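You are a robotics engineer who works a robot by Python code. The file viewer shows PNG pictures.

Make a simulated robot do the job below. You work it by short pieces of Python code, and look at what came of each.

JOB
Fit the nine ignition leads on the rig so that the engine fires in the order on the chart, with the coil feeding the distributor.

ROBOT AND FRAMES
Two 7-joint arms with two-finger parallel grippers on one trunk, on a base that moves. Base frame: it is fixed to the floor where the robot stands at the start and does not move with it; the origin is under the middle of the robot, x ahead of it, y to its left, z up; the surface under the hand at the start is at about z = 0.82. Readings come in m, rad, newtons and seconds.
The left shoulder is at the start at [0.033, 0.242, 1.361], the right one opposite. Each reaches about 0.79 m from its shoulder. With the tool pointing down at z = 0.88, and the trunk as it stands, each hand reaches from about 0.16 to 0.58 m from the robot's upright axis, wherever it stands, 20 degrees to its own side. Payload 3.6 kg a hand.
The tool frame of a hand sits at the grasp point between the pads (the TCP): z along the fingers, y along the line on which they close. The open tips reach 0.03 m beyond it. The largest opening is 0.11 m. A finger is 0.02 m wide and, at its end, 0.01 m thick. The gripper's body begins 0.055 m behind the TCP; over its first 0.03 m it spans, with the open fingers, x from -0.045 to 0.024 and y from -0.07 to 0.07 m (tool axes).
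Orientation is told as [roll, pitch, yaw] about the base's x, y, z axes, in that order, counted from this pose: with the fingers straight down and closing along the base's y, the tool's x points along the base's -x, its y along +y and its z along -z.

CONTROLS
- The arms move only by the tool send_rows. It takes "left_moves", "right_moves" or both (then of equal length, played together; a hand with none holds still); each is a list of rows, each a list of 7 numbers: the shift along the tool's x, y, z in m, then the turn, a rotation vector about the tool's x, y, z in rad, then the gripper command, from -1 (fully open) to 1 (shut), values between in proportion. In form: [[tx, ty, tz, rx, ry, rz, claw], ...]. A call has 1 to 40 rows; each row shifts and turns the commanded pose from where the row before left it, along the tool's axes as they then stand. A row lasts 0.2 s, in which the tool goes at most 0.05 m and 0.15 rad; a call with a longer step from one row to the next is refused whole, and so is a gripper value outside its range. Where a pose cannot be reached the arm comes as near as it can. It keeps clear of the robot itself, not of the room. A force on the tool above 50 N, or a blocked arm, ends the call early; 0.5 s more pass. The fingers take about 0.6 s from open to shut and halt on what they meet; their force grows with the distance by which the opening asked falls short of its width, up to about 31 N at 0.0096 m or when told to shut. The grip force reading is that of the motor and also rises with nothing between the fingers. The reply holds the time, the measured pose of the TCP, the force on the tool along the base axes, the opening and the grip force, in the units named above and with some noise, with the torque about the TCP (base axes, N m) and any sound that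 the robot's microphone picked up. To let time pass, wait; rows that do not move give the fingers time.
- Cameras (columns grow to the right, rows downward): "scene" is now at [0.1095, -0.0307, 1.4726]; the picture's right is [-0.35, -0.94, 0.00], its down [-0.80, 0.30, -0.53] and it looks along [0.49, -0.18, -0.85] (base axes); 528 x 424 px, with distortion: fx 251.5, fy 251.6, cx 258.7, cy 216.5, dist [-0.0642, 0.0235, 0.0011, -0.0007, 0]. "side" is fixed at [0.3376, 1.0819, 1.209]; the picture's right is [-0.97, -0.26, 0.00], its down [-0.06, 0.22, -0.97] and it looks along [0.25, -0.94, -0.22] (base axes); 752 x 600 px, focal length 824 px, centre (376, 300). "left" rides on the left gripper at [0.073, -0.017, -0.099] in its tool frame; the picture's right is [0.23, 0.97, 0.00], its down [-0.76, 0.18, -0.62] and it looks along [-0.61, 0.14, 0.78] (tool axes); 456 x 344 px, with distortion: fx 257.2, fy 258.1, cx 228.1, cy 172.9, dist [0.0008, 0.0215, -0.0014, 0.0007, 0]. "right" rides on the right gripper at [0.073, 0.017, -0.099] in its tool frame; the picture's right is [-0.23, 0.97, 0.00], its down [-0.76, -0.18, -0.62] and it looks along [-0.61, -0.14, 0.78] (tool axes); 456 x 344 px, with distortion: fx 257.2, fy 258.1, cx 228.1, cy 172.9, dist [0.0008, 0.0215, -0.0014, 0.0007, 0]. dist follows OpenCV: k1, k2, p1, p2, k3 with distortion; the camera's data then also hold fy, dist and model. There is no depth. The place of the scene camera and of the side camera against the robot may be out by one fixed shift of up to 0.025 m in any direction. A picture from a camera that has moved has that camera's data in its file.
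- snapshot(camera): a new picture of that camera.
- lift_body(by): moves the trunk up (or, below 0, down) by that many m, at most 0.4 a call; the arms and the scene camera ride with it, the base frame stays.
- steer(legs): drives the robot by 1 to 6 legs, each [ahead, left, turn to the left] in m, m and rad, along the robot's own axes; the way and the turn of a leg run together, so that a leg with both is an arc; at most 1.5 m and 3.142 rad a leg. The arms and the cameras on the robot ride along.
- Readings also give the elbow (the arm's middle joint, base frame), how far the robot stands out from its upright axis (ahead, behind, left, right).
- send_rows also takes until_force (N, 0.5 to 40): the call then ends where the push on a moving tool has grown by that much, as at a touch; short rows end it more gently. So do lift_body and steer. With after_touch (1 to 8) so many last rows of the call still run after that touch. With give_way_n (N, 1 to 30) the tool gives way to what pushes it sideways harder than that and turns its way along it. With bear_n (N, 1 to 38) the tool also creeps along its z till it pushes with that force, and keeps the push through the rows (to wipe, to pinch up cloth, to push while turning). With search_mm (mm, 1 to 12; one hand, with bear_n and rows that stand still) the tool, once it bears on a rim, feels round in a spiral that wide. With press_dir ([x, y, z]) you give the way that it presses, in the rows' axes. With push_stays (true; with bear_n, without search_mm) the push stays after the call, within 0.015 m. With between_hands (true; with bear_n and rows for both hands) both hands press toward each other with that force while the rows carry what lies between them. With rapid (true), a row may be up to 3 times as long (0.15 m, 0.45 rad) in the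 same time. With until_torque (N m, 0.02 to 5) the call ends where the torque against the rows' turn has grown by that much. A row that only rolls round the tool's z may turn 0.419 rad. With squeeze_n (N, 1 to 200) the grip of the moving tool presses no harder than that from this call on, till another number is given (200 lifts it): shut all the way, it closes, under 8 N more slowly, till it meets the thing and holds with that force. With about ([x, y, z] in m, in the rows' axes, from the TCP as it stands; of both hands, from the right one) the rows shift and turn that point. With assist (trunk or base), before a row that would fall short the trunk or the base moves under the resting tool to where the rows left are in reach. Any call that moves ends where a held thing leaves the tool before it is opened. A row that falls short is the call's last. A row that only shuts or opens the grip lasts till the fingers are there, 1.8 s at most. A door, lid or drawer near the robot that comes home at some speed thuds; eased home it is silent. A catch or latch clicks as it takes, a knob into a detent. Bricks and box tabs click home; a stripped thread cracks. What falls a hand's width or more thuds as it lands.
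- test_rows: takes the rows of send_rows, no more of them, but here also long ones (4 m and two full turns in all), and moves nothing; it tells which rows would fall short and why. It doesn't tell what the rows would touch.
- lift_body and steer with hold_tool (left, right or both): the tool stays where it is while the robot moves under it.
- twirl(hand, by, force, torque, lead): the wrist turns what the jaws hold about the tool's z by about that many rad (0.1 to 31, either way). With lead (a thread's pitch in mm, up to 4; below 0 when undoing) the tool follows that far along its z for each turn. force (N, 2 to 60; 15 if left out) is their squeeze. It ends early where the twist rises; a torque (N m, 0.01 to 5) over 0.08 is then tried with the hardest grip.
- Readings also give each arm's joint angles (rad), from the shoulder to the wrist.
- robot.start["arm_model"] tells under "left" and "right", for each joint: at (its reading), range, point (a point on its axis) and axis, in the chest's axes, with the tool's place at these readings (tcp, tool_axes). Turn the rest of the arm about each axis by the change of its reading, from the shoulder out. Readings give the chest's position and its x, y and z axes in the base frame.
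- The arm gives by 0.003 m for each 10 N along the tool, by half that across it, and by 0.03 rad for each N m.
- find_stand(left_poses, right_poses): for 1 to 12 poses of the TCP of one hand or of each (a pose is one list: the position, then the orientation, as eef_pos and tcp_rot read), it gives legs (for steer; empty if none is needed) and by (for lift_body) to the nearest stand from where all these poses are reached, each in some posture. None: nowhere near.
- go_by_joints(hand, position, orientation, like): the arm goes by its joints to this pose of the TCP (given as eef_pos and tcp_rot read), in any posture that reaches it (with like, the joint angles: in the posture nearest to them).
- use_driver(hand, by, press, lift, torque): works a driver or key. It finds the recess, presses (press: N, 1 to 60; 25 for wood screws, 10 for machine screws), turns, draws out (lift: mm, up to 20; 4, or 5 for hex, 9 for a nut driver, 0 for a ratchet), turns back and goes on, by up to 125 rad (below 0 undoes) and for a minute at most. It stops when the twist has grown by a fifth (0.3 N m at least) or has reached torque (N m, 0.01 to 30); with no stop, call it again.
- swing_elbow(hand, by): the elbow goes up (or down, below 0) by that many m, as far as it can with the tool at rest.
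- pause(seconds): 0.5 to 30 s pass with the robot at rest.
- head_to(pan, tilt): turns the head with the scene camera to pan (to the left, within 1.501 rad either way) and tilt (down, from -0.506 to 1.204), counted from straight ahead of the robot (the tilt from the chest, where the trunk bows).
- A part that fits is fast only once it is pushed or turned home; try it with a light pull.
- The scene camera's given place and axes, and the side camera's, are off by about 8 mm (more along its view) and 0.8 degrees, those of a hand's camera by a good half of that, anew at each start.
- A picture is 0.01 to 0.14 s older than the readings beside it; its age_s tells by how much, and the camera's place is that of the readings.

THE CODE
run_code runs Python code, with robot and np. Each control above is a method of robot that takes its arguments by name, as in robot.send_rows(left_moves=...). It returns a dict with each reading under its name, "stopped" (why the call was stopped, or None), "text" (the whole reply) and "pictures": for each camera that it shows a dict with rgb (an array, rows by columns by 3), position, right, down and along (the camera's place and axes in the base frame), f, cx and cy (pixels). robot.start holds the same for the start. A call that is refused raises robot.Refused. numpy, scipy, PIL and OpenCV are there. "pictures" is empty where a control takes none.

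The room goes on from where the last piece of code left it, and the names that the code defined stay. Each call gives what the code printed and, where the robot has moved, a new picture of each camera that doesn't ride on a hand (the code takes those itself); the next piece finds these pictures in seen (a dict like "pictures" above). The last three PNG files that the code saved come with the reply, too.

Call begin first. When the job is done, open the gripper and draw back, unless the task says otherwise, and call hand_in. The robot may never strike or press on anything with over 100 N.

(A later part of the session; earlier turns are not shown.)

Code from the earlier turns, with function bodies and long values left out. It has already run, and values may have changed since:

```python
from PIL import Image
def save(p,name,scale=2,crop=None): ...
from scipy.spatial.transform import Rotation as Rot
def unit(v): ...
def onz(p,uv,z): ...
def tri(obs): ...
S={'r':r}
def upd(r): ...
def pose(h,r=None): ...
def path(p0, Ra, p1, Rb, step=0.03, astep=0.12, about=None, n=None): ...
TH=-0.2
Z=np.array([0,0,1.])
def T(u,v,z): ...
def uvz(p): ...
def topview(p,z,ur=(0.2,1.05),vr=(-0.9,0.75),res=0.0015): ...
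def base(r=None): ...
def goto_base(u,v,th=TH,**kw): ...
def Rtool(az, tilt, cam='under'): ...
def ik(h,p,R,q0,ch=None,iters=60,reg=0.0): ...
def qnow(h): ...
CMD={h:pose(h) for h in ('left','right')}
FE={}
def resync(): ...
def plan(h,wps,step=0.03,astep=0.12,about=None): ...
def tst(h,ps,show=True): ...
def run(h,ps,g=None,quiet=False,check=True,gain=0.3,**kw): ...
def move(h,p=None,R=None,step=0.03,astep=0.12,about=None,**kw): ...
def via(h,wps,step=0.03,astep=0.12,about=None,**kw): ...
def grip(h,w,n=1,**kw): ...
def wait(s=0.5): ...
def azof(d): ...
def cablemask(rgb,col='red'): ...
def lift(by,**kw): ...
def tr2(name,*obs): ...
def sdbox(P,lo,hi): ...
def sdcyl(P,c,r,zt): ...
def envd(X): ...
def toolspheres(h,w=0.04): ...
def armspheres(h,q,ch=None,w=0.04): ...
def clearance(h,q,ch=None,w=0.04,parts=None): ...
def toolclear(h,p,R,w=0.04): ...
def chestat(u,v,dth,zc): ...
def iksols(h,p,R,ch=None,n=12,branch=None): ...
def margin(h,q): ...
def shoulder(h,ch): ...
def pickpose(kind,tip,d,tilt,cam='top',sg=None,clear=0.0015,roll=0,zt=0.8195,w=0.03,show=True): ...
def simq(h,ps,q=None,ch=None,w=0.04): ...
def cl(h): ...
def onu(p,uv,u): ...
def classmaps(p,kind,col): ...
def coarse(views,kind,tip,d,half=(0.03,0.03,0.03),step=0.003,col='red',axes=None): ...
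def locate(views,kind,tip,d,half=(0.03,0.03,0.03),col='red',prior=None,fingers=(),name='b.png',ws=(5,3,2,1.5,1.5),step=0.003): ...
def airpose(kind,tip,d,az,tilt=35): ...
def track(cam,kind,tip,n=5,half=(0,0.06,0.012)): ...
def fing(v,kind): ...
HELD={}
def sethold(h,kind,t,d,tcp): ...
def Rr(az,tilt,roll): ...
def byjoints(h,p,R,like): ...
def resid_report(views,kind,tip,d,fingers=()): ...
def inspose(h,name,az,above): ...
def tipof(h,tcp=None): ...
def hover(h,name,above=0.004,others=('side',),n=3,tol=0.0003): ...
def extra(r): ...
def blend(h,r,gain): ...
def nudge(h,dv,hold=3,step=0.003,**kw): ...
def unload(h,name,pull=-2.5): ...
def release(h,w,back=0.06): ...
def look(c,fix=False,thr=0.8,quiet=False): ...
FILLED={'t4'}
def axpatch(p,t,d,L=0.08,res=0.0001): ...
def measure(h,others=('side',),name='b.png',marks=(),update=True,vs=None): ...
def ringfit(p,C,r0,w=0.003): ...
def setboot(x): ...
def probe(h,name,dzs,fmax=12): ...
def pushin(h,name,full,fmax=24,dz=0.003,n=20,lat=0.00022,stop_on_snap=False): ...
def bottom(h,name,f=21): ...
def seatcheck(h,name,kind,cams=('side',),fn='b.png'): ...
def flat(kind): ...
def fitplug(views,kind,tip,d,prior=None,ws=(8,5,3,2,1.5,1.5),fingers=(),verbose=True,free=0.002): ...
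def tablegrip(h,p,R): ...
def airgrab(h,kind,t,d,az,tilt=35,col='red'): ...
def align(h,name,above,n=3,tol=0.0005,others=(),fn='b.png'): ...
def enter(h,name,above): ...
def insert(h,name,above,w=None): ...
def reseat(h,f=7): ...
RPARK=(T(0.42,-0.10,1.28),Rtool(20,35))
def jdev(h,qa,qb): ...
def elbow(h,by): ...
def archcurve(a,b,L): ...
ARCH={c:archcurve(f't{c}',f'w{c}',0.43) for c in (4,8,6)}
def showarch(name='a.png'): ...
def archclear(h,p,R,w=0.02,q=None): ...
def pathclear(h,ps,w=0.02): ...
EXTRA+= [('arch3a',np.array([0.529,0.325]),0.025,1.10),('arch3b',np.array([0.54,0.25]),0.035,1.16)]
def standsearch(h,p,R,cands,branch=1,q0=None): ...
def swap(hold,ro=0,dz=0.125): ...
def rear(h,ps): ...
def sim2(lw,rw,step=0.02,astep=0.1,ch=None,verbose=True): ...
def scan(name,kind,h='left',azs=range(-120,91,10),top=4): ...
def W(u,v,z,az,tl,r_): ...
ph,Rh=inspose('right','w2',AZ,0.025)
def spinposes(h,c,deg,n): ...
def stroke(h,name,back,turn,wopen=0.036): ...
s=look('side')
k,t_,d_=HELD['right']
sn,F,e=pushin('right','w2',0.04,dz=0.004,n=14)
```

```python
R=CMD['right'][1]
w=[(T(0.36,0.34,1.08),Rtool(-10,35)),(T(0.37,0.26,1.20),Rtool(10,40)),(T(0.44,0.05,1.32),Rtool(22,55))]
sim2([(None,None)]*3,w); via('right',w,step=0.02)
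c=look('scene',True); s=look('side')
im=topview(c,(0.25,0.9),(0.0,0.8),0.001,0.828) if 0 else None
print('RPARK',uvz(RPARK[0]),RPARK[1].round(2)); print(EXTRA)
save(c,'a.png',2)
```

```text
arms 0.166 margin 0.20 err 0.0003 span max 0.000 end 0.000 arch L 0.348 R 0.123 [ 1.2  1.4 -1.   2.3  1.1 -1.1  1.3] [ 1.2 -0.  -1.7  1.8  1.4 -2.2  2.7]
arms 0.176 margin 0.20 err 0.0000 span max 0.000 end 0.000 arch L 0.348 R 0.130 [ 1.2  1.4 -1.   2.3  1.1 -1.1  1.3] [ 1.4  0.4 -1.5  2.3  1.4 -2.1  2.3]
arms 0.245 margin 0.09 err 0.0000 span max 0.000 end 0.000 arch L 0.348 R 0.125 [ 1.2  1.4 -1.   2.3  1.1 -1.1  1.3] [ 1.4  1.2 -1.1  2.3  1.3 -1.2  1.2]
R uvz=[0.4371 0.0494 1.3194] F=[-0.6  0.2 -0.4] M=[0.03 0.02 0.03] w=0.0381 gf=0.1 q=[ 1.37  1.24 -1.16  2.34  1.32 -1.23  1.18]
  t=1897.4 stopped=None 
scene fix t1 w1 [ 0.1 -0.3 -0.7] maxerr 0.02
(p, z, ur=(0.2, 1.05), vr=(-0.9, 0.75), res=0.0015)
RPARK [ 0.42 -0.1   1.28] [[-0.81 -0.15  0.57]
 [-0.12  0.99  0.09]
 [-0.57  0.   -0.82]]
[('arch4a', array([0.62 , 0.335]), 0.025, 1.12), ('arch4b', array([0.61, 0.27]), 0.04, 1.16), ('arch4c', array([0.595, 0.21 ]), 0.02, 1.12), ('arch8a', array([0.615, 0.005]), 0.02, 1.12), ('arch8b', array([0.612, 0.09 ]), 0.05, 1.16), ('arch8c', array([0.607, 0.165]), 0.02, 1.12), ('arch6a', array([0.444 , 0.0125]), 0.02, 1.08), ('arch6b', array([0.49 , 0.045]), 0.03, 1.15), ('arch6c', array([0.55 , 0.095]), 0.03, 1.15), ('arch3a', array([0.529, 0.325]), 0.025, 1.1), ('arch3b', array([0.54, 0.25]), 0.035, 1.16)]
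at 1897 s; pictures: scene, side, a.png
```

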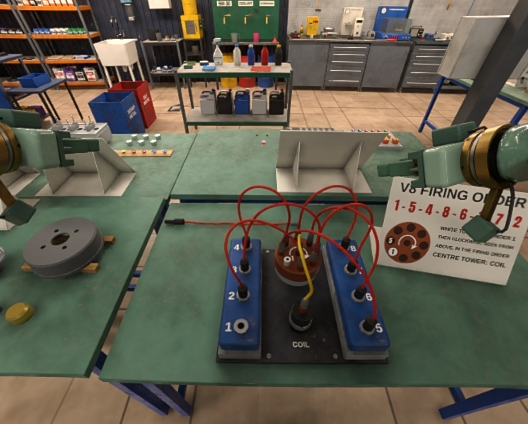

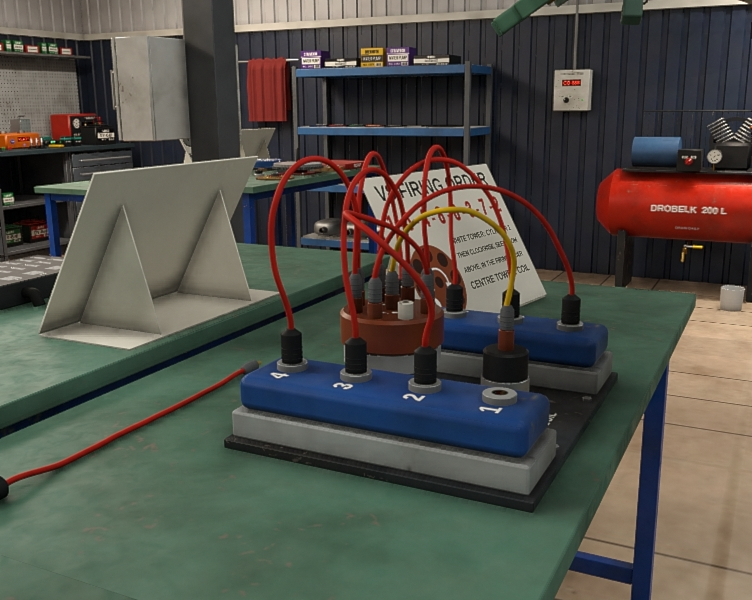

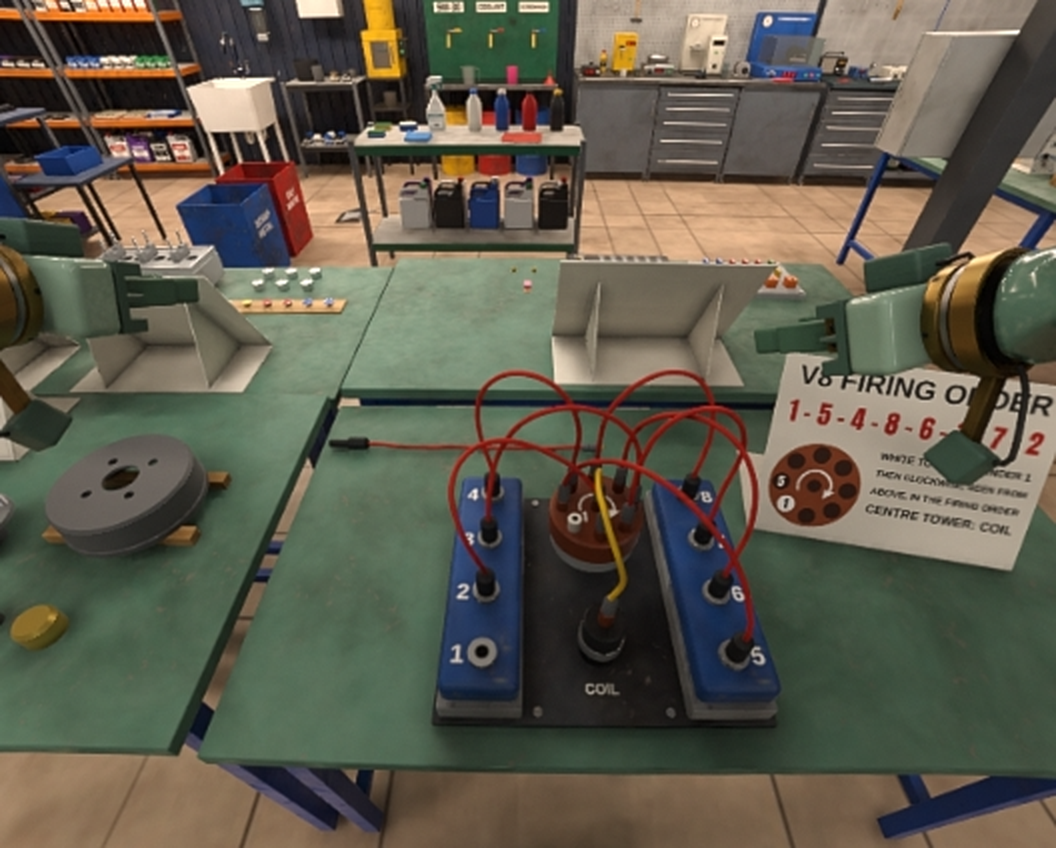

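```python
t0=onz(c,(165.5,221.7),0.831); t1=onz(c,(184.5,221.7),0.831); print(uvz(t0),uvz(t1))
tE,dE=locate([c,s],'boot',t0,unit(t0-t1),(0.01,0.01,0.001),prior=flat('boot'),step=0.002)
ARCH[2]=np.array([T(*x) for x in [(0.507,0.1675,1.0),(0.508,0.172,1.03),(0.515,0.19,1.06),(0.53,0.23,1.085),(0.54,0.27,1.09),(0.538,0.31,1.09),(0.52,0.345,1.075),(0.49,0.355,1.05),(0.46,0.345,1.015),(0.445,0.328,0.98)]])
for roll in (0,-12,12):
  p,R=pickpose('boot',tE,dE,48,'top',w=0.036,roll=roll); print('ROLL',roll,uvz(p),'wrist',uvz(p-0.19*R[:,2]))
  for cand in [(0.10,0.24,-30,1.263),(0.11,0.26,-45,1.263),(0.11,0.26,-30,1.2),(0.11,0.28,-55,1.263),(0.11,0.28,-45,1.2)]:
    ch=chestat(*cand); dist=np.linalg.norm(shoulder('left',ch)-(p-0.19*R[:,2]))
    q,e1,e2=ik('left',p,R,[1.0,0.8,-1.3,1.0,1.0,-1.5,-1.0],ch)
    print(cand,round(dist,3),round(e1,4),q.round(2),clearance('left',q,ch,0.036,parts=('upper','fore','wrist')))
```

```text
[0.8012 0.6542 0.831 ] [0.8025 0.578  0.831 ]
coarse score 2.42 shift [-0.002  0.004  0.001]
fit boot ['scene: n=28/30 mad=0.14 off=-0.1', 'side: n=18/18 mad=0.10 off=-0.2']
boot tip [0.8034 0.6599 0.8308] dir [-0.0157  0.9999 -0.0065]
contact length 20.4 mm; mid [-0.0032 -0.      0.0224]
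ROLL 0 [0.8045 0.5874 0.8485] wrist [0.8067 0.4462 0.9756]
(0.1, 0.24, -30, 1.263) 0.613 0.0063 [ 1.04  0.61 -1.18  0.26  1.03 -1.58 -0.67] (0.04, 'arch3a', 'upper')
(0.11, 0.26, -45, 1.263) 0.569 0.0 [ 0.7   1.14 -1.18  0.87  1.4  -1.73 -0.31] (0.092, 'arch4a', 'fore')
(0.11, 0.26, -30, 1.2) 0.562 0.0 [ 1.03  0.92 -1.12  0.94  1.32 -2.1  -0.27] (0.098, 'table', 'wrist')
(0.11, 0.28, -55, 1.263) 0.554 0.0003 [ 0.49  1.35 -1.25  1.01  1.59 -1.56 -0.24] (0.093, 'arch4a', 'fore')
(0.11, 0.28, -45, 1.2) 0.528 0.0 [ 0.76  1.33 -1.15  1.2   1.55 -1.95 -0.13] (0.098, 'table', 'wrist')
contact length 8.8 mm; mid [-0.007  -0.      0.0267]
ROLL -12 [0.7997 0.5867 0.8537] wrist [0.7755 0.4451 0.9781]
(0.1, 0.24, -30, 1.263) 0.584 0.0001 [ 0.94  0.8  -1.19  0.7   1.04 -1.68 -0.3 ] (0.076, 'arch4a', 'fore')
(0.11, 0.26, -45, 1.263) 0.541 0.0 [ 0.63  1.24 -1.2   1.11  1.31 -1.67 -0.02] (0.097, 'bankL', 'wrist')
(0.11, 0.26, -30, 1.2) 0.532 0.0 [ 0.96  1.02 -1.12  1.17  1.25 -2.06 -0.04] (0.097, 'bankL', 'wrist')
(0.11, 0.28, -55, 1.263) 0.526 0.0 [ 0.46  1.44 -1.3   1.21  1.44 -1.48  0.06] (0.096, 'arch4a', 'fore')
(0.11, 0.28, -45, 1.2) 0.499 0.0 [ 0.71  1.42 -1.17  1.39  1.44 -1.86  0.1 ] (0.097, 'bankL', 'wrist')
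contact length 8.8 mm; mid [-0.007   0.      0.0267]
ROLL 12 [0.8093 0.5868 0.8537] wrist [0.8379 0.4461 0.9781]
(0.1, 0.24, -30, 1.263) 0.639 0.0338 [ 0.97  0.68 -0.81  0.46  0.86 -1.88 -0.74] (0.061, 'arch4a', 'fore')
(0.11, 0.26, -45, 1.263) 0.595 0.0002 [ 0.81  0.98 -1.15  0.52  1.43 -1.81 -0.63] (0.055, 'arch4a', 'upper')
(0.11, 0.26, -30, 1.2) 0.59 0.0002 [ 1.14  0.78 -1.15  0.62  1.34 -2.13 -0.53] (0.082, 'arch3a', 'upper')
(0.11, 0.28, -55, 1.263) 0.579 0.0 [ 0.57  1.24 -1.21  0.75  1.69 -1.72 -0.51] (0.072, 'arch4a', 'upper')
(0.11, 0.28, -45, 1.2) 0.555 0.0 [ 0.83  1.24 -1.12  0.99  1.65 -2.11 -0.33] (0.088, 'arch3a', 'upper')
at 1897 s; pictures: b.png
```

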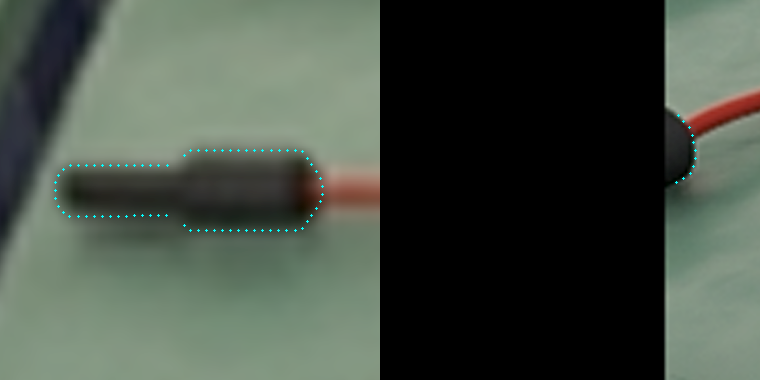

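```python
w=[(T(0.56,0.50,1.34),Rr(0,65,90)),(T(0.58,0.50,1.32),Rr(15,62,180))]
sim2(w,[(None,None)]*2); via('left',w,step=0.03)
p,R=pickpose('boot',tE,dE,48,'top',w=0.036)
q=qnow('left')
ph1=(T(0.68,0.52,1.22),Rr(50,52,180)); ph2=(T(0.76,0.56,1.05),Rr(80,48,180))
P0=CMD['left']
for cand,ps in (((0.02,0.26,-15,1.39),[P0]),((0.06,0.26,-15,1.39),[P0]),((0.105,0.26,-15,1.39),[P0]),((0.105,0.26,-15,1.39),path(*P0,*ph1)),((0.105,0.26,-30,1.39),[ph1]),((0.105,0.26,-45,1.39),[ph1]),((0.105,0.26,-45,1.33),[ph1]),((0.105,0.26,-45,1.263),[ph1]),((0.105,0.26,-45,1.263),path(*ph1,*ph2)),((0.105,0.26,-45,1.263),path(*ph2,p+Z*0.06,R)),((0.105,0.26,-45,1.263),[(p,R)])):
    print(cand,end=' '); q=simq('left',ps,q,chestat(*cand))
```

```text
arms 0.352 margin 0.18 err 0.0003 span max 0.000 end 0.000 arch L 0.264 R 0.147 [ 1.4  0.9 -1.3  2.   1.  -1.5  0. ] [ 1.4  1.2 -1.2  2.3  1.3 -1.2  1.2]
arms 0.311 margin 0.18 err 0.0001 span max 0.000 end 0.000 arch L 0.236 R 0.147 [ 1.7  0.7 -1.6  1.8  1.1 -1.7 -1.2] [ 1.4  1.2 -1.2  2.3  1.3 -1.2  1.2]
L uvz=[0.5784 0.4986 1.3201] F=[-0.5  0.2  0.6] M=[0.01 0.   0.03] w=0.0243 gf=0.0 q=[ 1.68  0.71 -1.6   1.84  1.08 -1.7  -1.15]
  t=1903.1 stopped=None 
contact length 20.4 mm; mid [-0.0032 -0.      0.0224]
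(0.02, 0.26, -15, 1.39) sim left clear (0.211, 'arch3b', 'hand') margin 0.24 err 0.0 q [ 1.7   1.23 -1.61  2.27  1.17 -1.92 -0.97]
(0.06, 0.26, -15, 1.39) sim left clear (0.211, 'arch3b', 'hand') margin 0.09 err 0.0 q [ 1.71  1.28 -1.61  2.42  1.25 -2.05 -0.86]
(0.105, 0.26, -15, 1.39) sim left clear (0.208, 'arch4b', 'hand') margin 0.03 err 0.0193 q [ 1.96  1.25 -1.83  2.48  1.44 -2.16 -0.7 ]
(0.105, 0.26, -15, 1.39) sim left clear (0.13, 'arch4a', 'hand') margin 0.03 err 0.0021 q [ 1.78  0.92 -1.97  1.9   1.61 -2.22 -0.23]
(0.105, 0.26, -30, 1.39) sim left clear (0.13, 'arch4a', 'hand') margin 0.37 err 0.0 q [ 1.89  1.36 -2.08  2.15  1.66 -2.4  -0.09]
(0.105, 0.26, -45, 1.39) sim left clear (0.13, 'arch4a', 'hand') margin 0.18 err 0.0002 q [ 2.03  1.91 -2.11  2.33  1.66 -2.66 -0.1 ]
(0.105, 0.26, -45, 1.33) sim left clear (0.13, 'arch4a', 'hand') margin 0.03 err 0.0002 q [ 1.79  1.9  -1.67  2.37  1.99 -2.83  0.  ]
(0.105, 0.26, -45, 1.263) sim left clear (0.13, 'arch4a', 'hand') margin 0.03 err 0.0001 q [ 1.38  1.95 -1.06  2.37  2.22 -2.83 -0.03]
(0.105, 0.26, -45, 1.263) sim left clear (0.069, 'arch4a', 'wrist') margin 0.07 err 0.0 q [ 1.39  1.65 -1.59  1.74  1.78 -2.33 -0.  ]
(0.105, 0.26, -45, 1.263) sim left clear (0.077, 'arch4a', 'wrist') margin 0.63 err 0.0 q [ 1.17  1.29 -1.77  1.07  1.64 -1.76 -0.23]
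(0.105, 0.26, -45, 1.263) sim left clear (0.03, 'table', 'hand') margin 0.77 err 0.0 q [ 1.04  1.13 -1.8   0.82  1.64 -1.56 -0.33]
at 1903 s; pictures: scene, side
```

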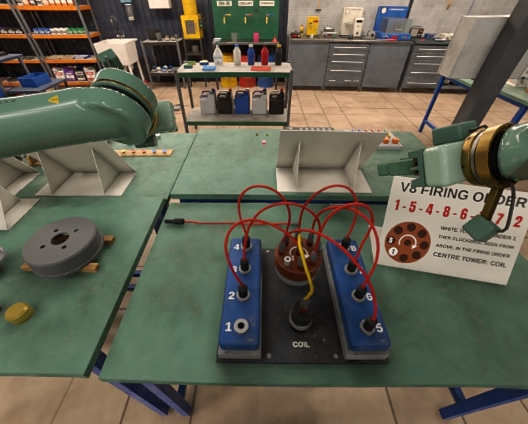

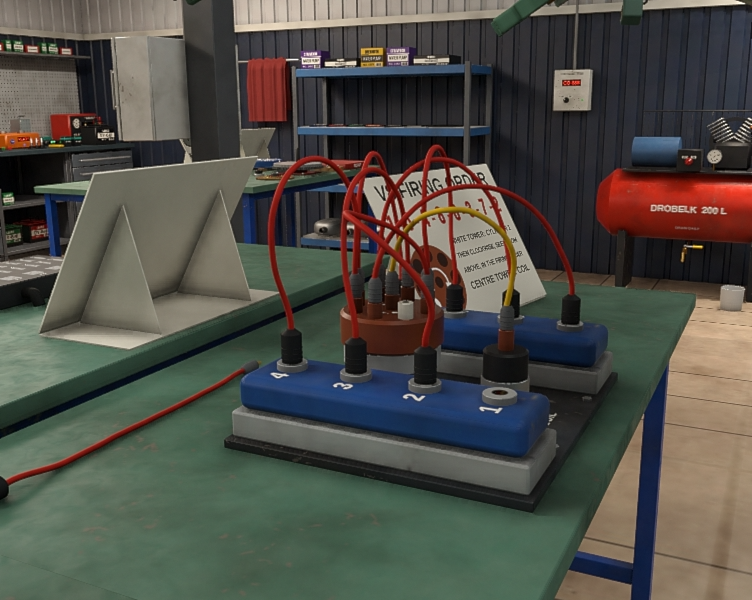

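```python
q=qnow('left'); P0=(CMD['left'][0]+T(0.122,-0.02,0),CMD['left'][1])
pB=(T(0.75,0.53,1.24),Rr(55,52,180)); pC=(T(0.79,0.56,1.14),Rr(72,48,180)); pD=(T(0.80,0.58,1.02),Rr(88,48,180))
seq=(((0.105,0.26,0,1.39),[P0]),((0.105,0.26,0,1.39),path(*P0,*pB)),((0.105,0.26,-24,1.39),[pB]),((0.105,0.26,-24,1.39),path(*pB,*pC)),((0.105,0.26,-24,1.33),[pC]),((0.105,0.26,-24,1.263),[pC]),((0.105,0.26,-24,1.263),path(*pC,*pD)),((0.105,0.26,-35,1.263),[pD]),((0.105,0.26,-45,1.263),[pD]),((0.105,0.26,-45,1.263),path(*pD,p+Z*0.06,R)),((0.105,0.26,-45,1.263),[(p,R)]))
for cand,ps in seq:
    print(cand,end=' '); q=simq('left',ps,q,chestat(*cand))
qr=qnow('right')
for cand in ((0.105,0.26,0,1.39),(0.105,0.26,-24,1.39),(0.105,0.26,-24,1.263),(0.105,0.26,-35,1.263),(0.105,0.26,-45,1.263)):
    print(cand,clearance('right',qr,chestat(*cand)))
```

```text
(0.105, 0.26, 0, 1.39) sim left clear (0.183, 'arch4b', 'hand') margin 0.67 err 0.0 q [ 1.67  0.72 -1.6   1.85  1.07 -1.7  -1.14]
(0.105, 0.26, 0, 1.39) sim left clear (0.166, 'arch4b', 'wrist') margin 0.75 err 0.0001 q [ 1.56  0.37 -1.62  1.14  1.35 -2.03 -0.74]
(0.105, 0.26, -24, 1.39) sim left clear (0.166, 'arch4b', 'wrist') margin 0.51 err 0.0 q [ 1.55  1.09 -1.61  1.71  1.57 -2.36 -0.36]
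(0.105, 0.26, -24, 1.39) sim left clear (0.139, 'arch4a', 'wrist') margin 0.57 err 0.0 q [ 1.38  0.89 -1.62  1.18  1.47 -2.08 -0.4 ]
(0.105, 0.26, -24, 1.33) sim left clear (0.139, 'arch4a', 'wrist') margin 0.59 err 0.0001 q [ 1.5   0.96 -1.59  1.31  1.6  -2.28 -0.34]
(0.105, 0.26, -24, 1.263) sim left clear (0.139, 'arch4a', 'wrist') margin 0.35 err 0.0001 q [ 1.66  1.02 -1.56  1.4   1.78 -2.51 -0.25]
(0.105, 0.26, -24, 1.263) sim left clear (0.11, 'arch4a', 'fore') margin 0.4 err 0.0001 q [ 1.44  0.84 -1.58  0.98  1.63 -2.24 -0.24]
(0.105, 0.26, -35, 1.263) sim left clear (0.118, 'arch4a', 'fore') margin 0.59 err 0.0 q [ 1.39  1.21 -1.57  1.24  1.71 -2.27 -0.13]
(0.105, 0.26, -45, 1.263) sim left clear (0.121, 'arch4a', 'fore') margin 0.69 err 0.0 q [ 1.33  1.51 -1.6   1.39  1.72 -2.18 -0.12]
(0.105, 0.26, -45, 1.263) sim left clear (0.09, 'table', 'hand') margin 0.79 err 0.0 q [ 1.13  1.3  -1.71  1.07  1.62 -1.77 -0.23]
(0.105, 0.26, -45, 1.263) sim left clear (0.03, 'table', 'hand') margin 0.79 err 0.0 q [ 1.01  1.13 -1.74  0.82  1.61 -1.57 -0.33]
(0.105, 0.26, 0, 1.39) (0.149, 'arch6b', 'hand')
(0.105, 0.26, -24, 1.39) (0.22, 'arch6b', 'hand')
(0.105, 0.26, -24, 1.263) (0.134, 'arch6b', 'hand')
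(0.105, 0.26, -35, 1.263) (0.2, 'arch6a', 'hand')
(0.105, 0.26, -45, 1.263) (0.266, 'arch6a', 'hand')
at 1903 s; pictures: none, as the robot has not moved
```

```python
move('right',T(0.44,0.07,1.42),Rtool(22,70),quiet=True)
goto_base(0.105,0.26); resync()
move('left',*pB,step=0.025)
goto_base(0.105,0.26,TH+np.radians(-24),hold_tool='left'); resync()
move('left',*pC,step=0.025); elbow('left',-0.06)
lift(1.263-S['r']['chest position'][2],hold_tool='left'); cl('left'); cl('right')
move('left',*pD,step=0.02)
```

```text
base uv [0.1033 0.2598] h -0.205 stopped None chest [0.1137 0.2603 1.3863]
L uvz=[0.7516 0.5312 1.2407] F=[-0.1  0.6 -0.3] M=[-0.01  0.02 -0.01] w=0.0243 gf=0.1 q=[ 1.56  0.36 -1.6   1.12  1.34 -2.03 -0.77]
  t=1909.0 stopped=None 
base uv [0.1025 0.2612] h -0.611 stopped None chest [0.1146 0.2555 1.3871]
L uvz=[0.7882 0.5603 1.1388] F=[-0.2  0.2 -0.1] M=[ 0.01 -0.03  0.  ] w=0.0243 gf=0.1 q=[ 1.39  0.89 -1.63  1.18  1.48 -2.08 -0.4 ]
  t=1914.3 stopped=None 
elbow [0.5038 0.5832 1.2825] [ 1.06  0.83 -1.03  1.18  1.23 -2.29 -0.48] None 
chest [0.1339 0.2469 1.2631] tilt -0.0885 stopped None
clear left (0.137, 'arch4a', 'wrist') (0.137, 'arch4a', 'wrist') chest z 1.2631
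clear right (0.182, 'arch6b', 'hand') (0.267, 'arch6b', 'wrist') chest z 1.2631
L uvz=[0.7997 0.58   1.0206] F=[ 0.1 -0.1 -0.2] M=[-0.01  0.02  0.02] w=0.0243 gf=0.0 q=[ 1.25  0.81 -1.17  0.97  1.45 -2.4  -0.26]
  t=1919.9 stopped=None
at 1920 s; pictures: scene, side
```

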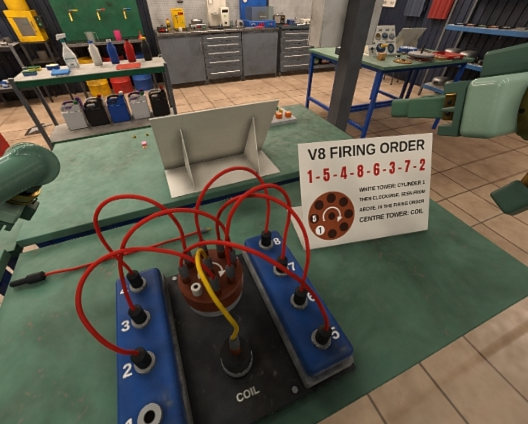

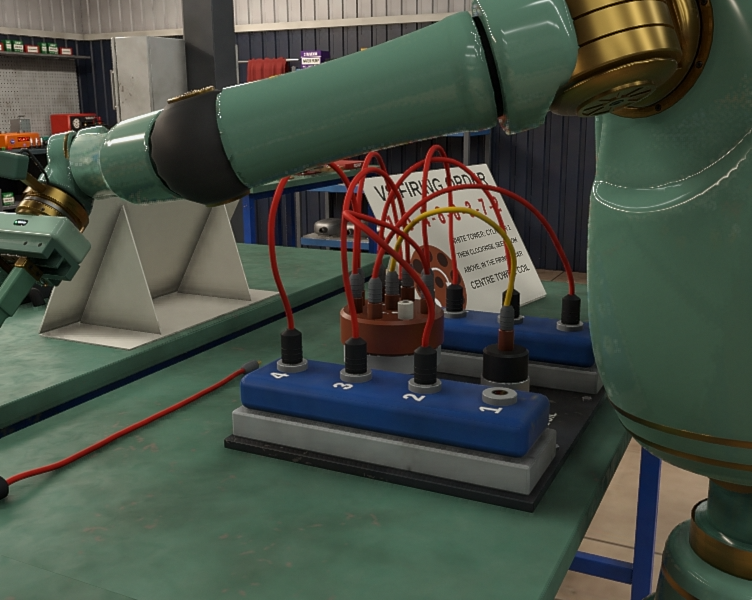

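```python
x,y,h_=base()
r=upd(robot.steer(legs=[[0,0,float(TH+np.radians(-43)-h_)]],hold_tool='left')); resync(); print(r['stopped'],base()); cl('left'); cl('right')
grip('left',0.055,3,quiet=True)
move('left',p+Z*0.07,R,step=0.015)
v=look('left'); save(v,'a.png',1.5)
tE,dE=locate([v],'boot',tE,dE,(0.01,0.01,0.001),prior=flat('boot'),step=0.002)
p,R=pickpose('boot',tE,dE,48,'top',w=0.04); print(uvz(p),azof(dE))
simq('left',plan('left',[(p+Z*0.015,R),(p,R)])); print(tst('left',plan('left',[(p+Z*0.015,R),(p,R)])))
```

```text
None [ 0.154   0.2351 -0.958 ]
clear left (0.119, 'arch4a', 'fore') (0.119, 'arch4a', 'fore') chest z 1.262
clear right (0.299, 'arch6b', 'hand') (0.375, 'arch6b', 'wrist') chest z 1.262
L uvz=[0.8037 0.587  0.918 ] F=[-0.1  0.1  0.4] M=[-0.    0.01  0.03] w=0.0546 gf=0.1 q=[ 0.82  1.27 -1.18  1.09  1.51 -1.96 -0.23]
  t=1925.9 stopped=None 
coarse score 4.84 shift [-0.002 -0.002  0.001]
fit boot ['left: n=152/156 mad=0.11 off=1.4']
boot tip [0.8047 0.6621 0.8308] dir [ 0.0011  0.9999 -0.0162]
contact length 21.6 mm; mid [-0.0027 -0.      0.022 ]
[0.8046 0.5896 0.8485] 89.9387664440458
sim left clear (0.03, 'table', 'hand') margin 0.78 err 0.0001 q [ 0.76  1.09 -1.21  0.81  1.37 -1.72 -0.36]
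True
at 1926 s; pictures: scene, side, a.png, b.png
```

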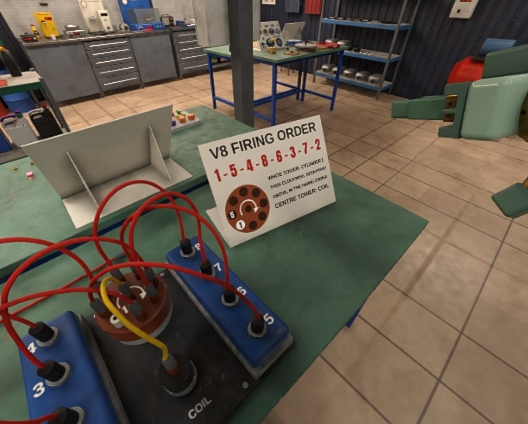

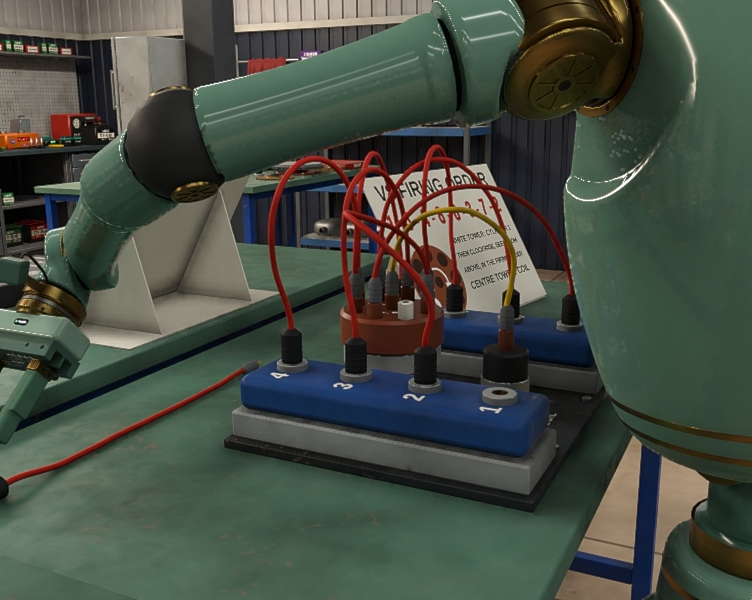

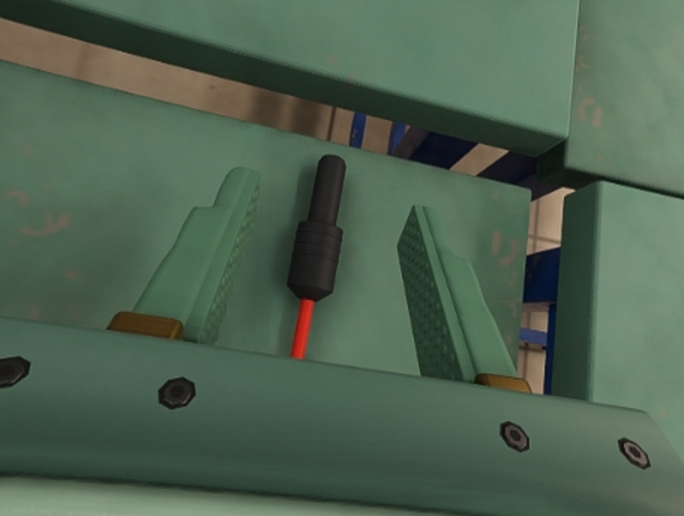

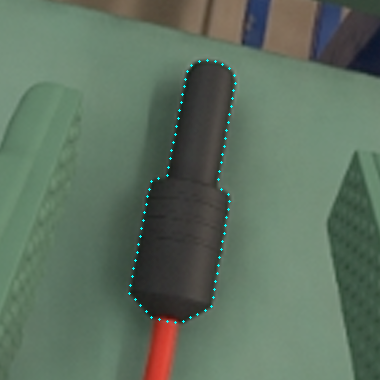

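```python
grip('left',0.04,quiet=True)
tablegrip('left',p,R)
sethold('left','boot',tE,dE,pose('left')); HELD['left'][1][1]=0; HELD['left'][2][1]=0
via('left',[(p+T(0,-0.012,0.05),R),pD],step=0.012)
save(look('left'),'a.png',1.2)
x,y,h_=base()
r=upd(robot.steer(legs=[[0,0,float(TH+np.radians(-24)-h_)]],hold_tool='left')); resync(); print(r['stopped'],base())
move('left',*pC,step=0.015)
lift(1.39-S['r']['chest position'][2],hold_tool='left')
move('left',T(0.77,0.53,1.24),Rr(55,52,180),step=0.015)
```

```text
L uvz=[0.8042 0.5893 0.8483] F=[-0.6  0.6  0.5] M=[-0.03  0.03  0.04] w=0.0406 gf=0.0 q=[ 0.75  1.1  -1.2   0.83  1.36 -1.73 -0.35]
  t=1929.3 stopped=None 
L uvz=[0.8036 0.589  0.849 ] F=[ 0.3 -0.5  1.7] M=[ 0.   -0.01 -0.01] w=0.0217 gf=31.2 q=[ 0.75  1.1  -1.2   0.84  1.36 -1.73 -0.34]
  t=1930.0 stopped=None 
in hand left ('boot', array([0.0352, 0.0007, 0.0666]), array([ 0.6546, -0.0039,  0.756 ])) angle 40.9
L uvz=[0.7999 0.5801 1.0209] F=[-0.3  0.  -0.1] M=[ 0.   -0.02  0.01] w=0.0217 gf=31.0 q=[ 0.89  1.46 -1.08  1.38  1.7  -2.27 -0.1 ]
  t=1933.6 stopped=None 
None [ 0.1545  0.2386 -0.614 ]
L uvz=[0.7896 0.5589 1.1396] F=[ 0.3 -0.5 -0.4] M=[ 0.04 -0.01  0.02] w=0.0217 gf=31.0 q=[ 1.52  1.01 -1.34  1.4   1.77 -2.64 -0.21]
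  t=1939.7 stopped=None 
chest [0.114  0.2556 1.3849] tilt -0.0286 stopped None
L uvz=[0.771  0.5293 1.2407] F=[-0.6 -1.  -0.1] M=[ 0.    0.   -0.01] w=0.0217 gf=30.5 q=[ 1.39  1.04 -1.36  1.61  1.48 -2.38 -0.47]
  t=1945.0 stopped=None
at 1945 s; pictures: scene, side, a.png
```

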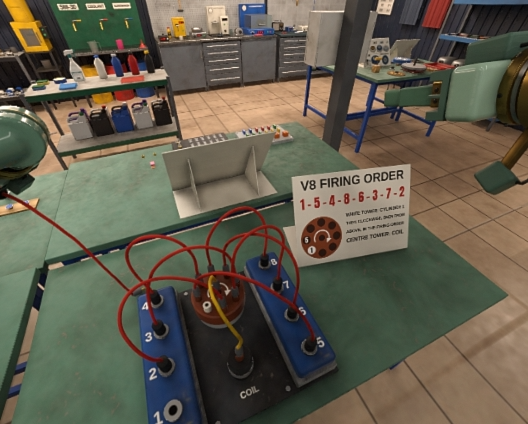

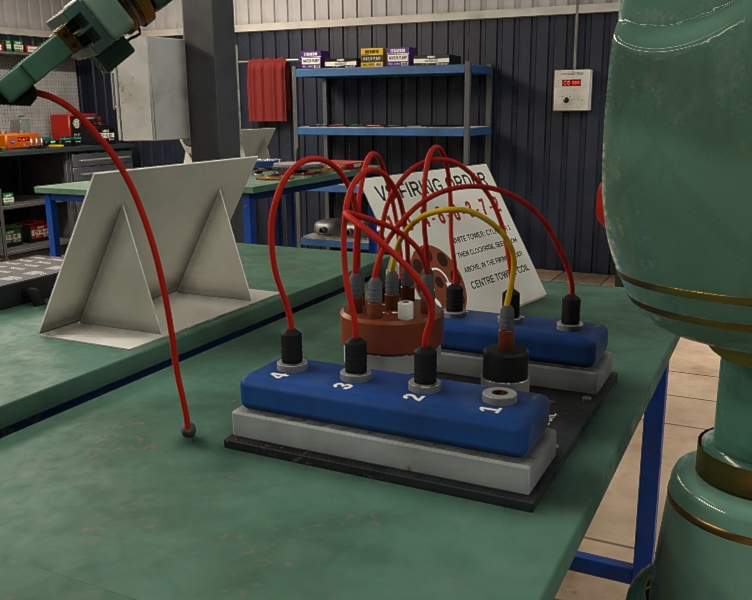

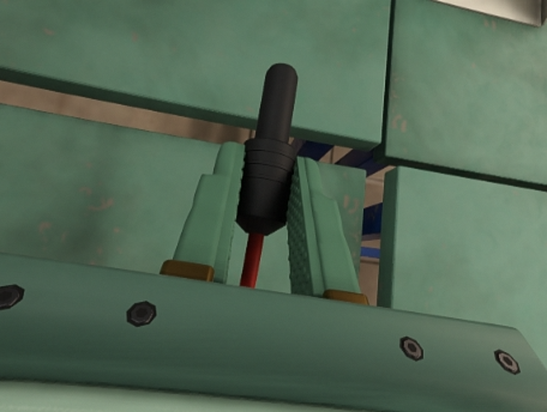

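```python
via('left',[(T(0.79,0.55,1.32),Rr(55,64,180)),(T(0.78,0.55,1.45),Rr(45,78,180))],step=0.01,astep=0.06)
s1=look('side')
x,y,h_=base()
r=upd(robot.steer(legs=[[0,0,float(TH-h_)]],hold_tool='left')); resync(); print(r['stopped'],base())
w=[(T(0.74,0.54,1.60),Rr(20,86,180)),(T(0.69,0.50,1.73),Rr(0,90,180)),(T(0.66,0.27,1.73),Rr(-20,90,180))]
sim2(w,[(None,None)]*3)
via('left',w,step=0.012,astep=0.06)
goto_base(0.03,0.1675); resync()
move('right',T(0.46,-0.14,1.32),Rtool(25,40),quiet=True)
wait(28)
s=look('side'); c=look('scene',True)
save(s1,'a.png',1.0); print(uvz(CMD['left'][0]))
```

```text
L uvz=[0.7802 0.5522 1.4504] F=[0.2 0.1 0.1] M=[ 0.03 -0.05  0.02] w=0.0217 gf=31.1 q=[ 1.64  1.1  -1.31  1.73  1.13 -2.42 -0.89]
  t=1950.8 stopped=None 
None [ 0.1544  0.2348 -0.204 ]
arms 0.313 margin 0.13 err 0.0000 span max 0.000 end 0.000 arch L 0.321 R 0.218 [ 1.9  0.7 -1.4  1.5  0.9 -1.6 -1.6] [ 1.2  1.1 -0.7  2.4  1.3 -1.4  1.2]
arms 0.369 margin 0.13 err 0.0000 span max 0.000 end 0.000 arch L 0.447 R 0.218 [ 2.1  0.6 -1.2  1.4  1.2 -1.3 -2. ] [ 1.2  1.1 -0.7  2.4  1.3 -1.4  1.2]
arms 0.267 margin 0.13 err 0.0003 span max 0.000 end 0.000 arch L 0.448 R 0.218 [ 2.1  0.3 -1.2  1.3  1.2 -1.2 -1.9] [ 1.2  1.1 -0.7  2.4  1.3 -1.4  1.2]
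L uvz=[0.6587 0.2688 1.7301] F=[-0.5  0.4 -0.5] M=[ 0.06 -0.01  0.02] w=0.0217 gf=31.1 q=[ 2.14  0.25 -1.18  1.3   1.18 -1.26 -1.91]
  t=1966.6 stopped=None 
base uv [0.0265 0.1662] h -0.201 stopped None chest [0.0402 0.1671 1.3885]
scene fix t1 w1 [ 0.  -0.4 -0.7] maxerr 0.02
[0.5848 0.1782 1.7296]
at 1999 s; pictures: scene, side, a.png
```

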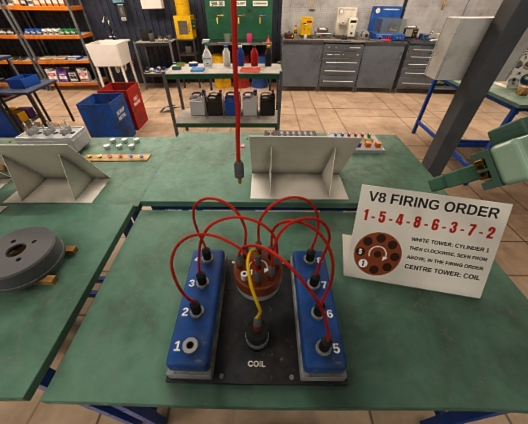

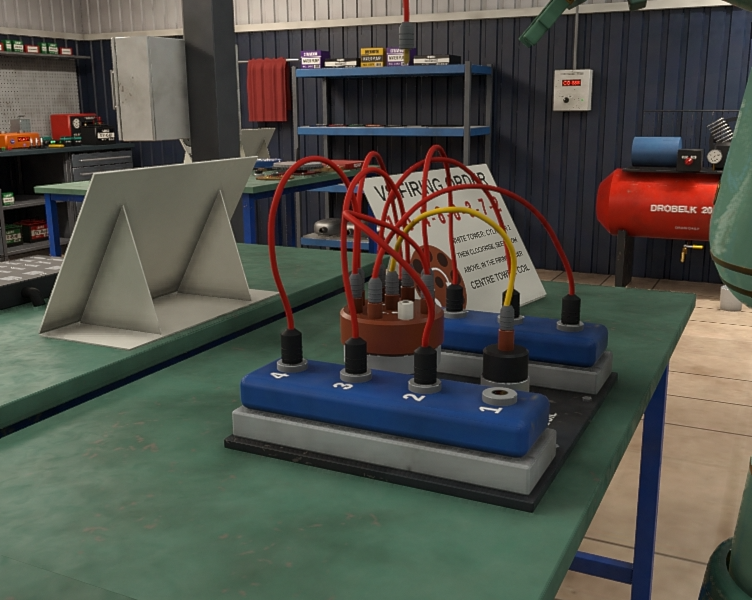

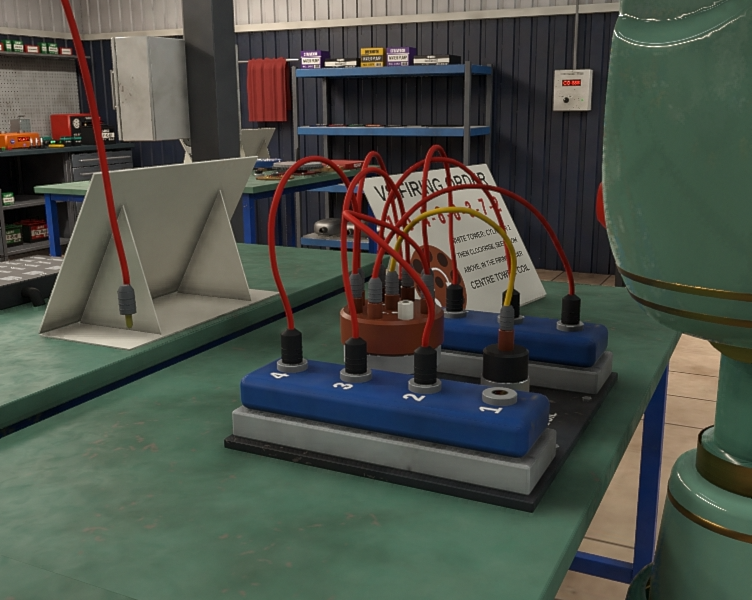

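```python
goto_base(0.0,0.265); resync()
w=[(T(0.53,0.33,1.72),Rr(35,90,180))]
sim2(w,[(None,None)]); via('left',w,step=0.006,astep=0.04)
wait(28)
s=look('side'); c=look('scene',True)
save(s,'a.png',1.2); save(c,'b.png',1.6)
```

```text
base uv [-0.001   0.2641] h -0.204 stopped None chest [0.0144 0.2645 1.3898]
arms 0.294 margin 0.29 err 0.0000 span max 0.000 end 0.000 arch L 0.505 R 0.177 [ 2.3 -0.1 -1.4  1.   1.3 -2.3 -1.1] [ 1.2  1.4 -0.8  2.2  1.9 -1.5  0.8]
L uvz=[0.5298 0.3297 1.7198] F=[-0.9 -0.7 -1.2] M=[-0.01 -0.   -0.01] w=0.0221 gf=31.1 q=[ 2.27 -0.07 -1.38  1.    1.27 -2.34 -1.16]
  t=2007.0 stopped=None 
scene fix t1 w1 [ 0.1 -0.5 -1.2] maxerr 0.02
at 2035 s; pictures: scene, side, a.png, b.png
```

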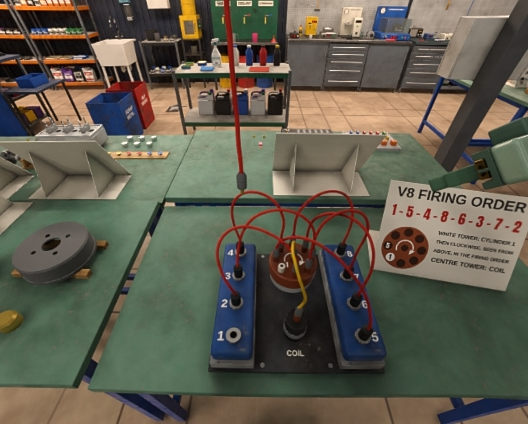

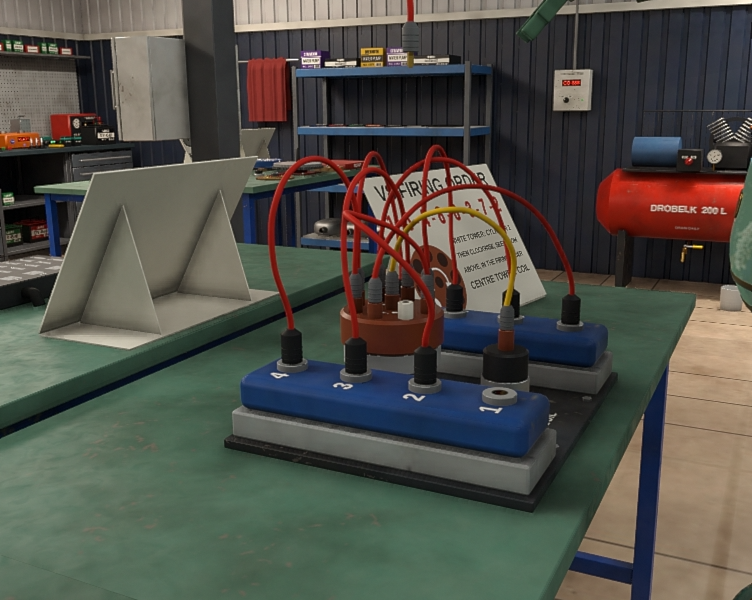

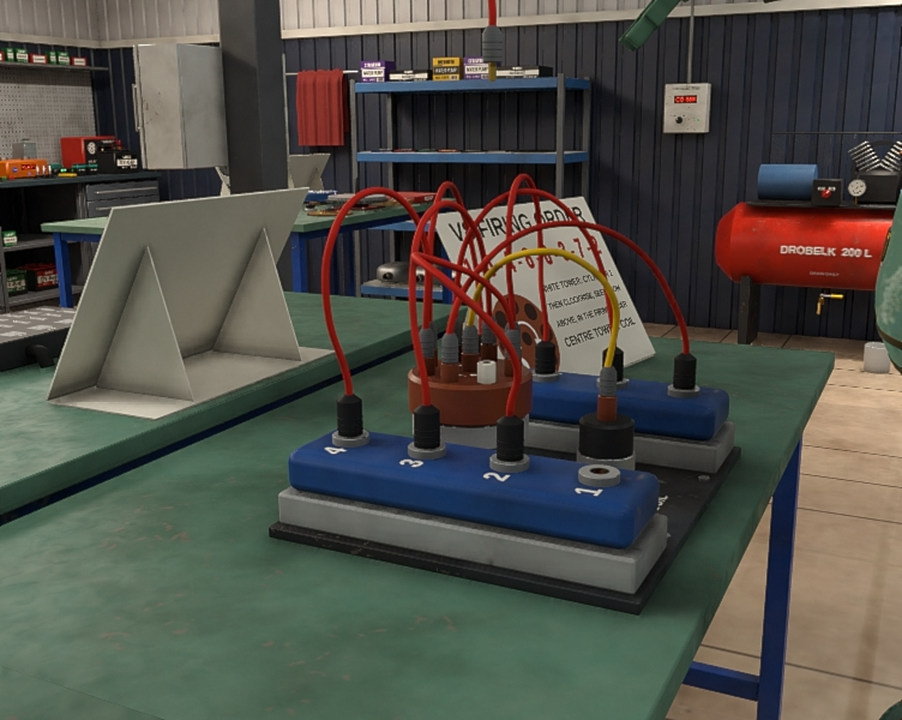

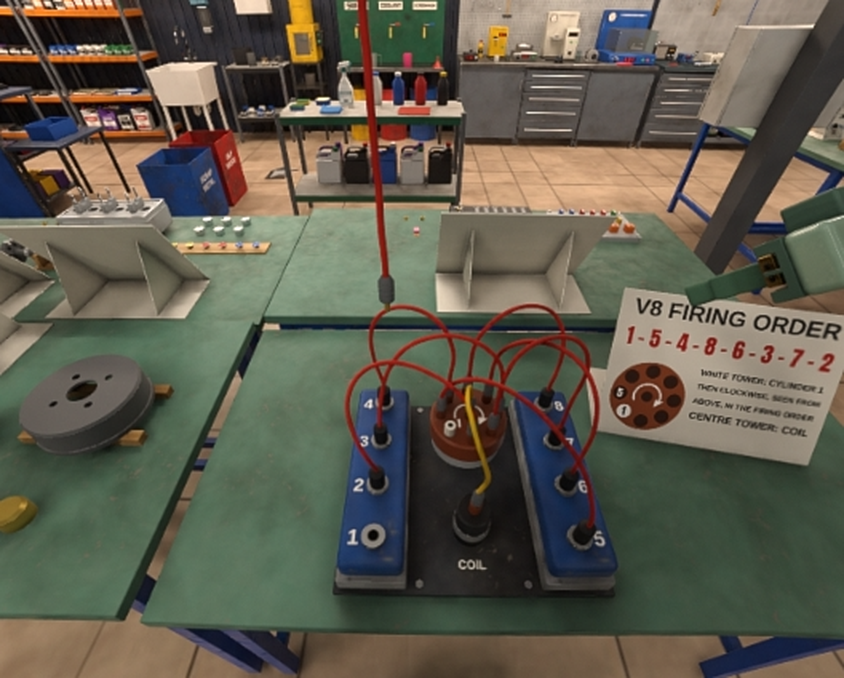

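```python
X,e=tri([(s,(411,67)),(c,(242,194))]); print(uvz(X),e)
tb,db=locate([s,c],'pin',X,-Z,(0.01,0.01,0.005),name='a.png')
pa,Ra=airpose('pin',tb,db,10); fw=unit([Ra[0,2],Ra[1,2],0])
rw=[(T(0.46,0.10,1.32),Rtool(18,38)),(pa-fw*0.06+T(0,-0.07,0.02),Ra),(pa-fw*0.048,Ra),(pa,Ra)]
sim2([(None,None)]*4,rw)
via('right',rw[:1],quiet=True)
airgrab('right','pin',tb,db,10); print(HELD)
for az in (-45,-35,-25,-15,-5):
    p,R=inspose('right','t1',az,-0.016); p2,_=inspose('right','t1',az,0.012)
    print(az,uvz(p),archclear('right',p,R,0.02),archclear('right',p2,R,0.02))
```

```text
[0.474  0.293  1.2466] [0.0, 0.0]
coarse score 5.75 shift [ 0.002 -0.001 -0.002]
fit pin ['side: n=63/80 mad=0.37 off=0.5', 'scene: n=33/39 mad=0.32 off=0.6']
pin tip [0.4747 0.2932 1.2463] dir [-0.0264  0.0008 -0.9997]
arms 0.181 margin 0.27 err 0.0000 span max 0.000 end 0.000 arch L 0.502 R 0.136 [ 2.3 -0.1 -1.4  1.   1.3 -2.3 -1.2] [ 1.4  0.8 -1.1  2.2  1.7 -1.9  1.5]
arms 0.127 margin 0.30 err 0.0000 span max 0.000 end 0.000 arch L 0.502 R 0.141 [ 2.3 -0.1 -1.4  1.   1.3 -2.3 -1.2] [ 1.7  0.5 -1.3  2.2  1.9 -2.1  2.2]
arms 0.106 margin 0.33 err 0.0000 span max 0.000 end 0.000 arch L 0.502 R 0.171 [ 2.3 -0.1 -1.4  1.   1.3 -2.3 -1.2] [ 1.6  0.2 -1.4  2.   1.8 -2.1  2.2]
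arms 0.105 margin 0.33 err 0.0000 span max 0.000 end 0.000 arch L 0.502 R 0.150 [ 2.3 -0.1 -1.4  1.   1.3 -2.3 -1.2] [ 1.6  0.2 -1.3  1.8  1.7 -2.1  2. ]
right no fix
fit pin ['right: n=92/103 mad=0.19 off=4.0', 'side: n=62/79 mad=0.42 off=0.1']
pin tip [0.4759 0.2916 1.2462] dir [ 0.0129 -0.005  -0.9999]
R uvz=[0.463  0.2921 1.297 ] F=[0.4 0.3 1. ] M=[-0.01 -0.03  0.  ] w=0.0151 gf=30.9 q=[ 1.6   0.2  -1.37  1.84  1.7  -2.06  2.06]
  t=2044.0 stopped=None 
right no fix
in hand right ('pin', array([0.0185, 0.0002, 0.0505]), array([0.5728, 0.0017, 0.8197])) angle 34.9
fit pin ['right: n=70/97 mad=0.21 off=1.0', 'side: n=44/49 mad=0.29 off=0.2']
in hand right ('pin', array([0.0185, 0.0002, 0.0503]), array([0.5846, 0.0001, 0.8113])) angle 35.8
{'left': ('boot', array([0.0352, 0.    , 0.0666]), array([0.6546, 0.    , 0.756 ])), 'right': ('pin', array([0.0185, 0.0002, 0.0503]), array([0.5846, 0.0001, 0.8113]))}
-45 [0.5109 0.2129 1.0054] {4: 0.068, 8: 0.097, 6: 0.112, 3: -0.004, 7: 0.063, 'c': 0.0, 5: 0.027, 2: -0.005} {4: 0.064, 8: 0.096, 6: 0.111, 3: -0.01, 7: 0.061, 'c': 0.007, 5: 0.026, 2: -0.001}
-35 [0.5093 0.2109 1.0054] {4: 0.072, 8: 0.1, 6: 0.109, 3: 0.006, 7: 0.057, 'c': -0.007, 5: 0.029, 2: 0.005} {4: 0.073, 8: 0.1, 6: 0.105, 3: 0.001, 7: 0.057, 'c': 0.0, 5: 0.028, 2: 0.01}
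-25 [0.5081 0.2087 1.0054] {4: 0.076, 8: 0.103, 6: 0.103, 3: 0.015, 7: 0.048, 'c': -0.008, 5: 0.02, 2: 0.015} {4: 0.077, 8: 0.103, 6: 0.096, 3: 0.011, 7: 0.051, 'c': -0.006, 5: 0.018, 2: 0.013}
-15 [0.5073 0.2064 1.0054] {4: 0.079, 8: 0.102, 6: 0.093, 3: 0.025, 7: 0.038, 'c': -0.009, 5: 0.012, 2: 0.012} {4: 0.079, 8: 0.102, 6: 0.085, 3: 0.021, 7: 0.041, 'c': -0.008, 5: 0.008, 2: 0.01}
-5 [0.5069 0.2039 1.0054] {4: 0.082, 8: 0.099, 6: 0.084, 3: 0.035, 7: 0.028, 'c': -0.009, 5: 0.003, 2: 0.007} {4: 0.082, 8: 0.099, 6: 0.075, 3: 0.031, 7: 0.031, 'c': -0.012, 5: -0.001, 2: 0.008}
at 2045 s; pictures: scene, side, a.png, b.png
```

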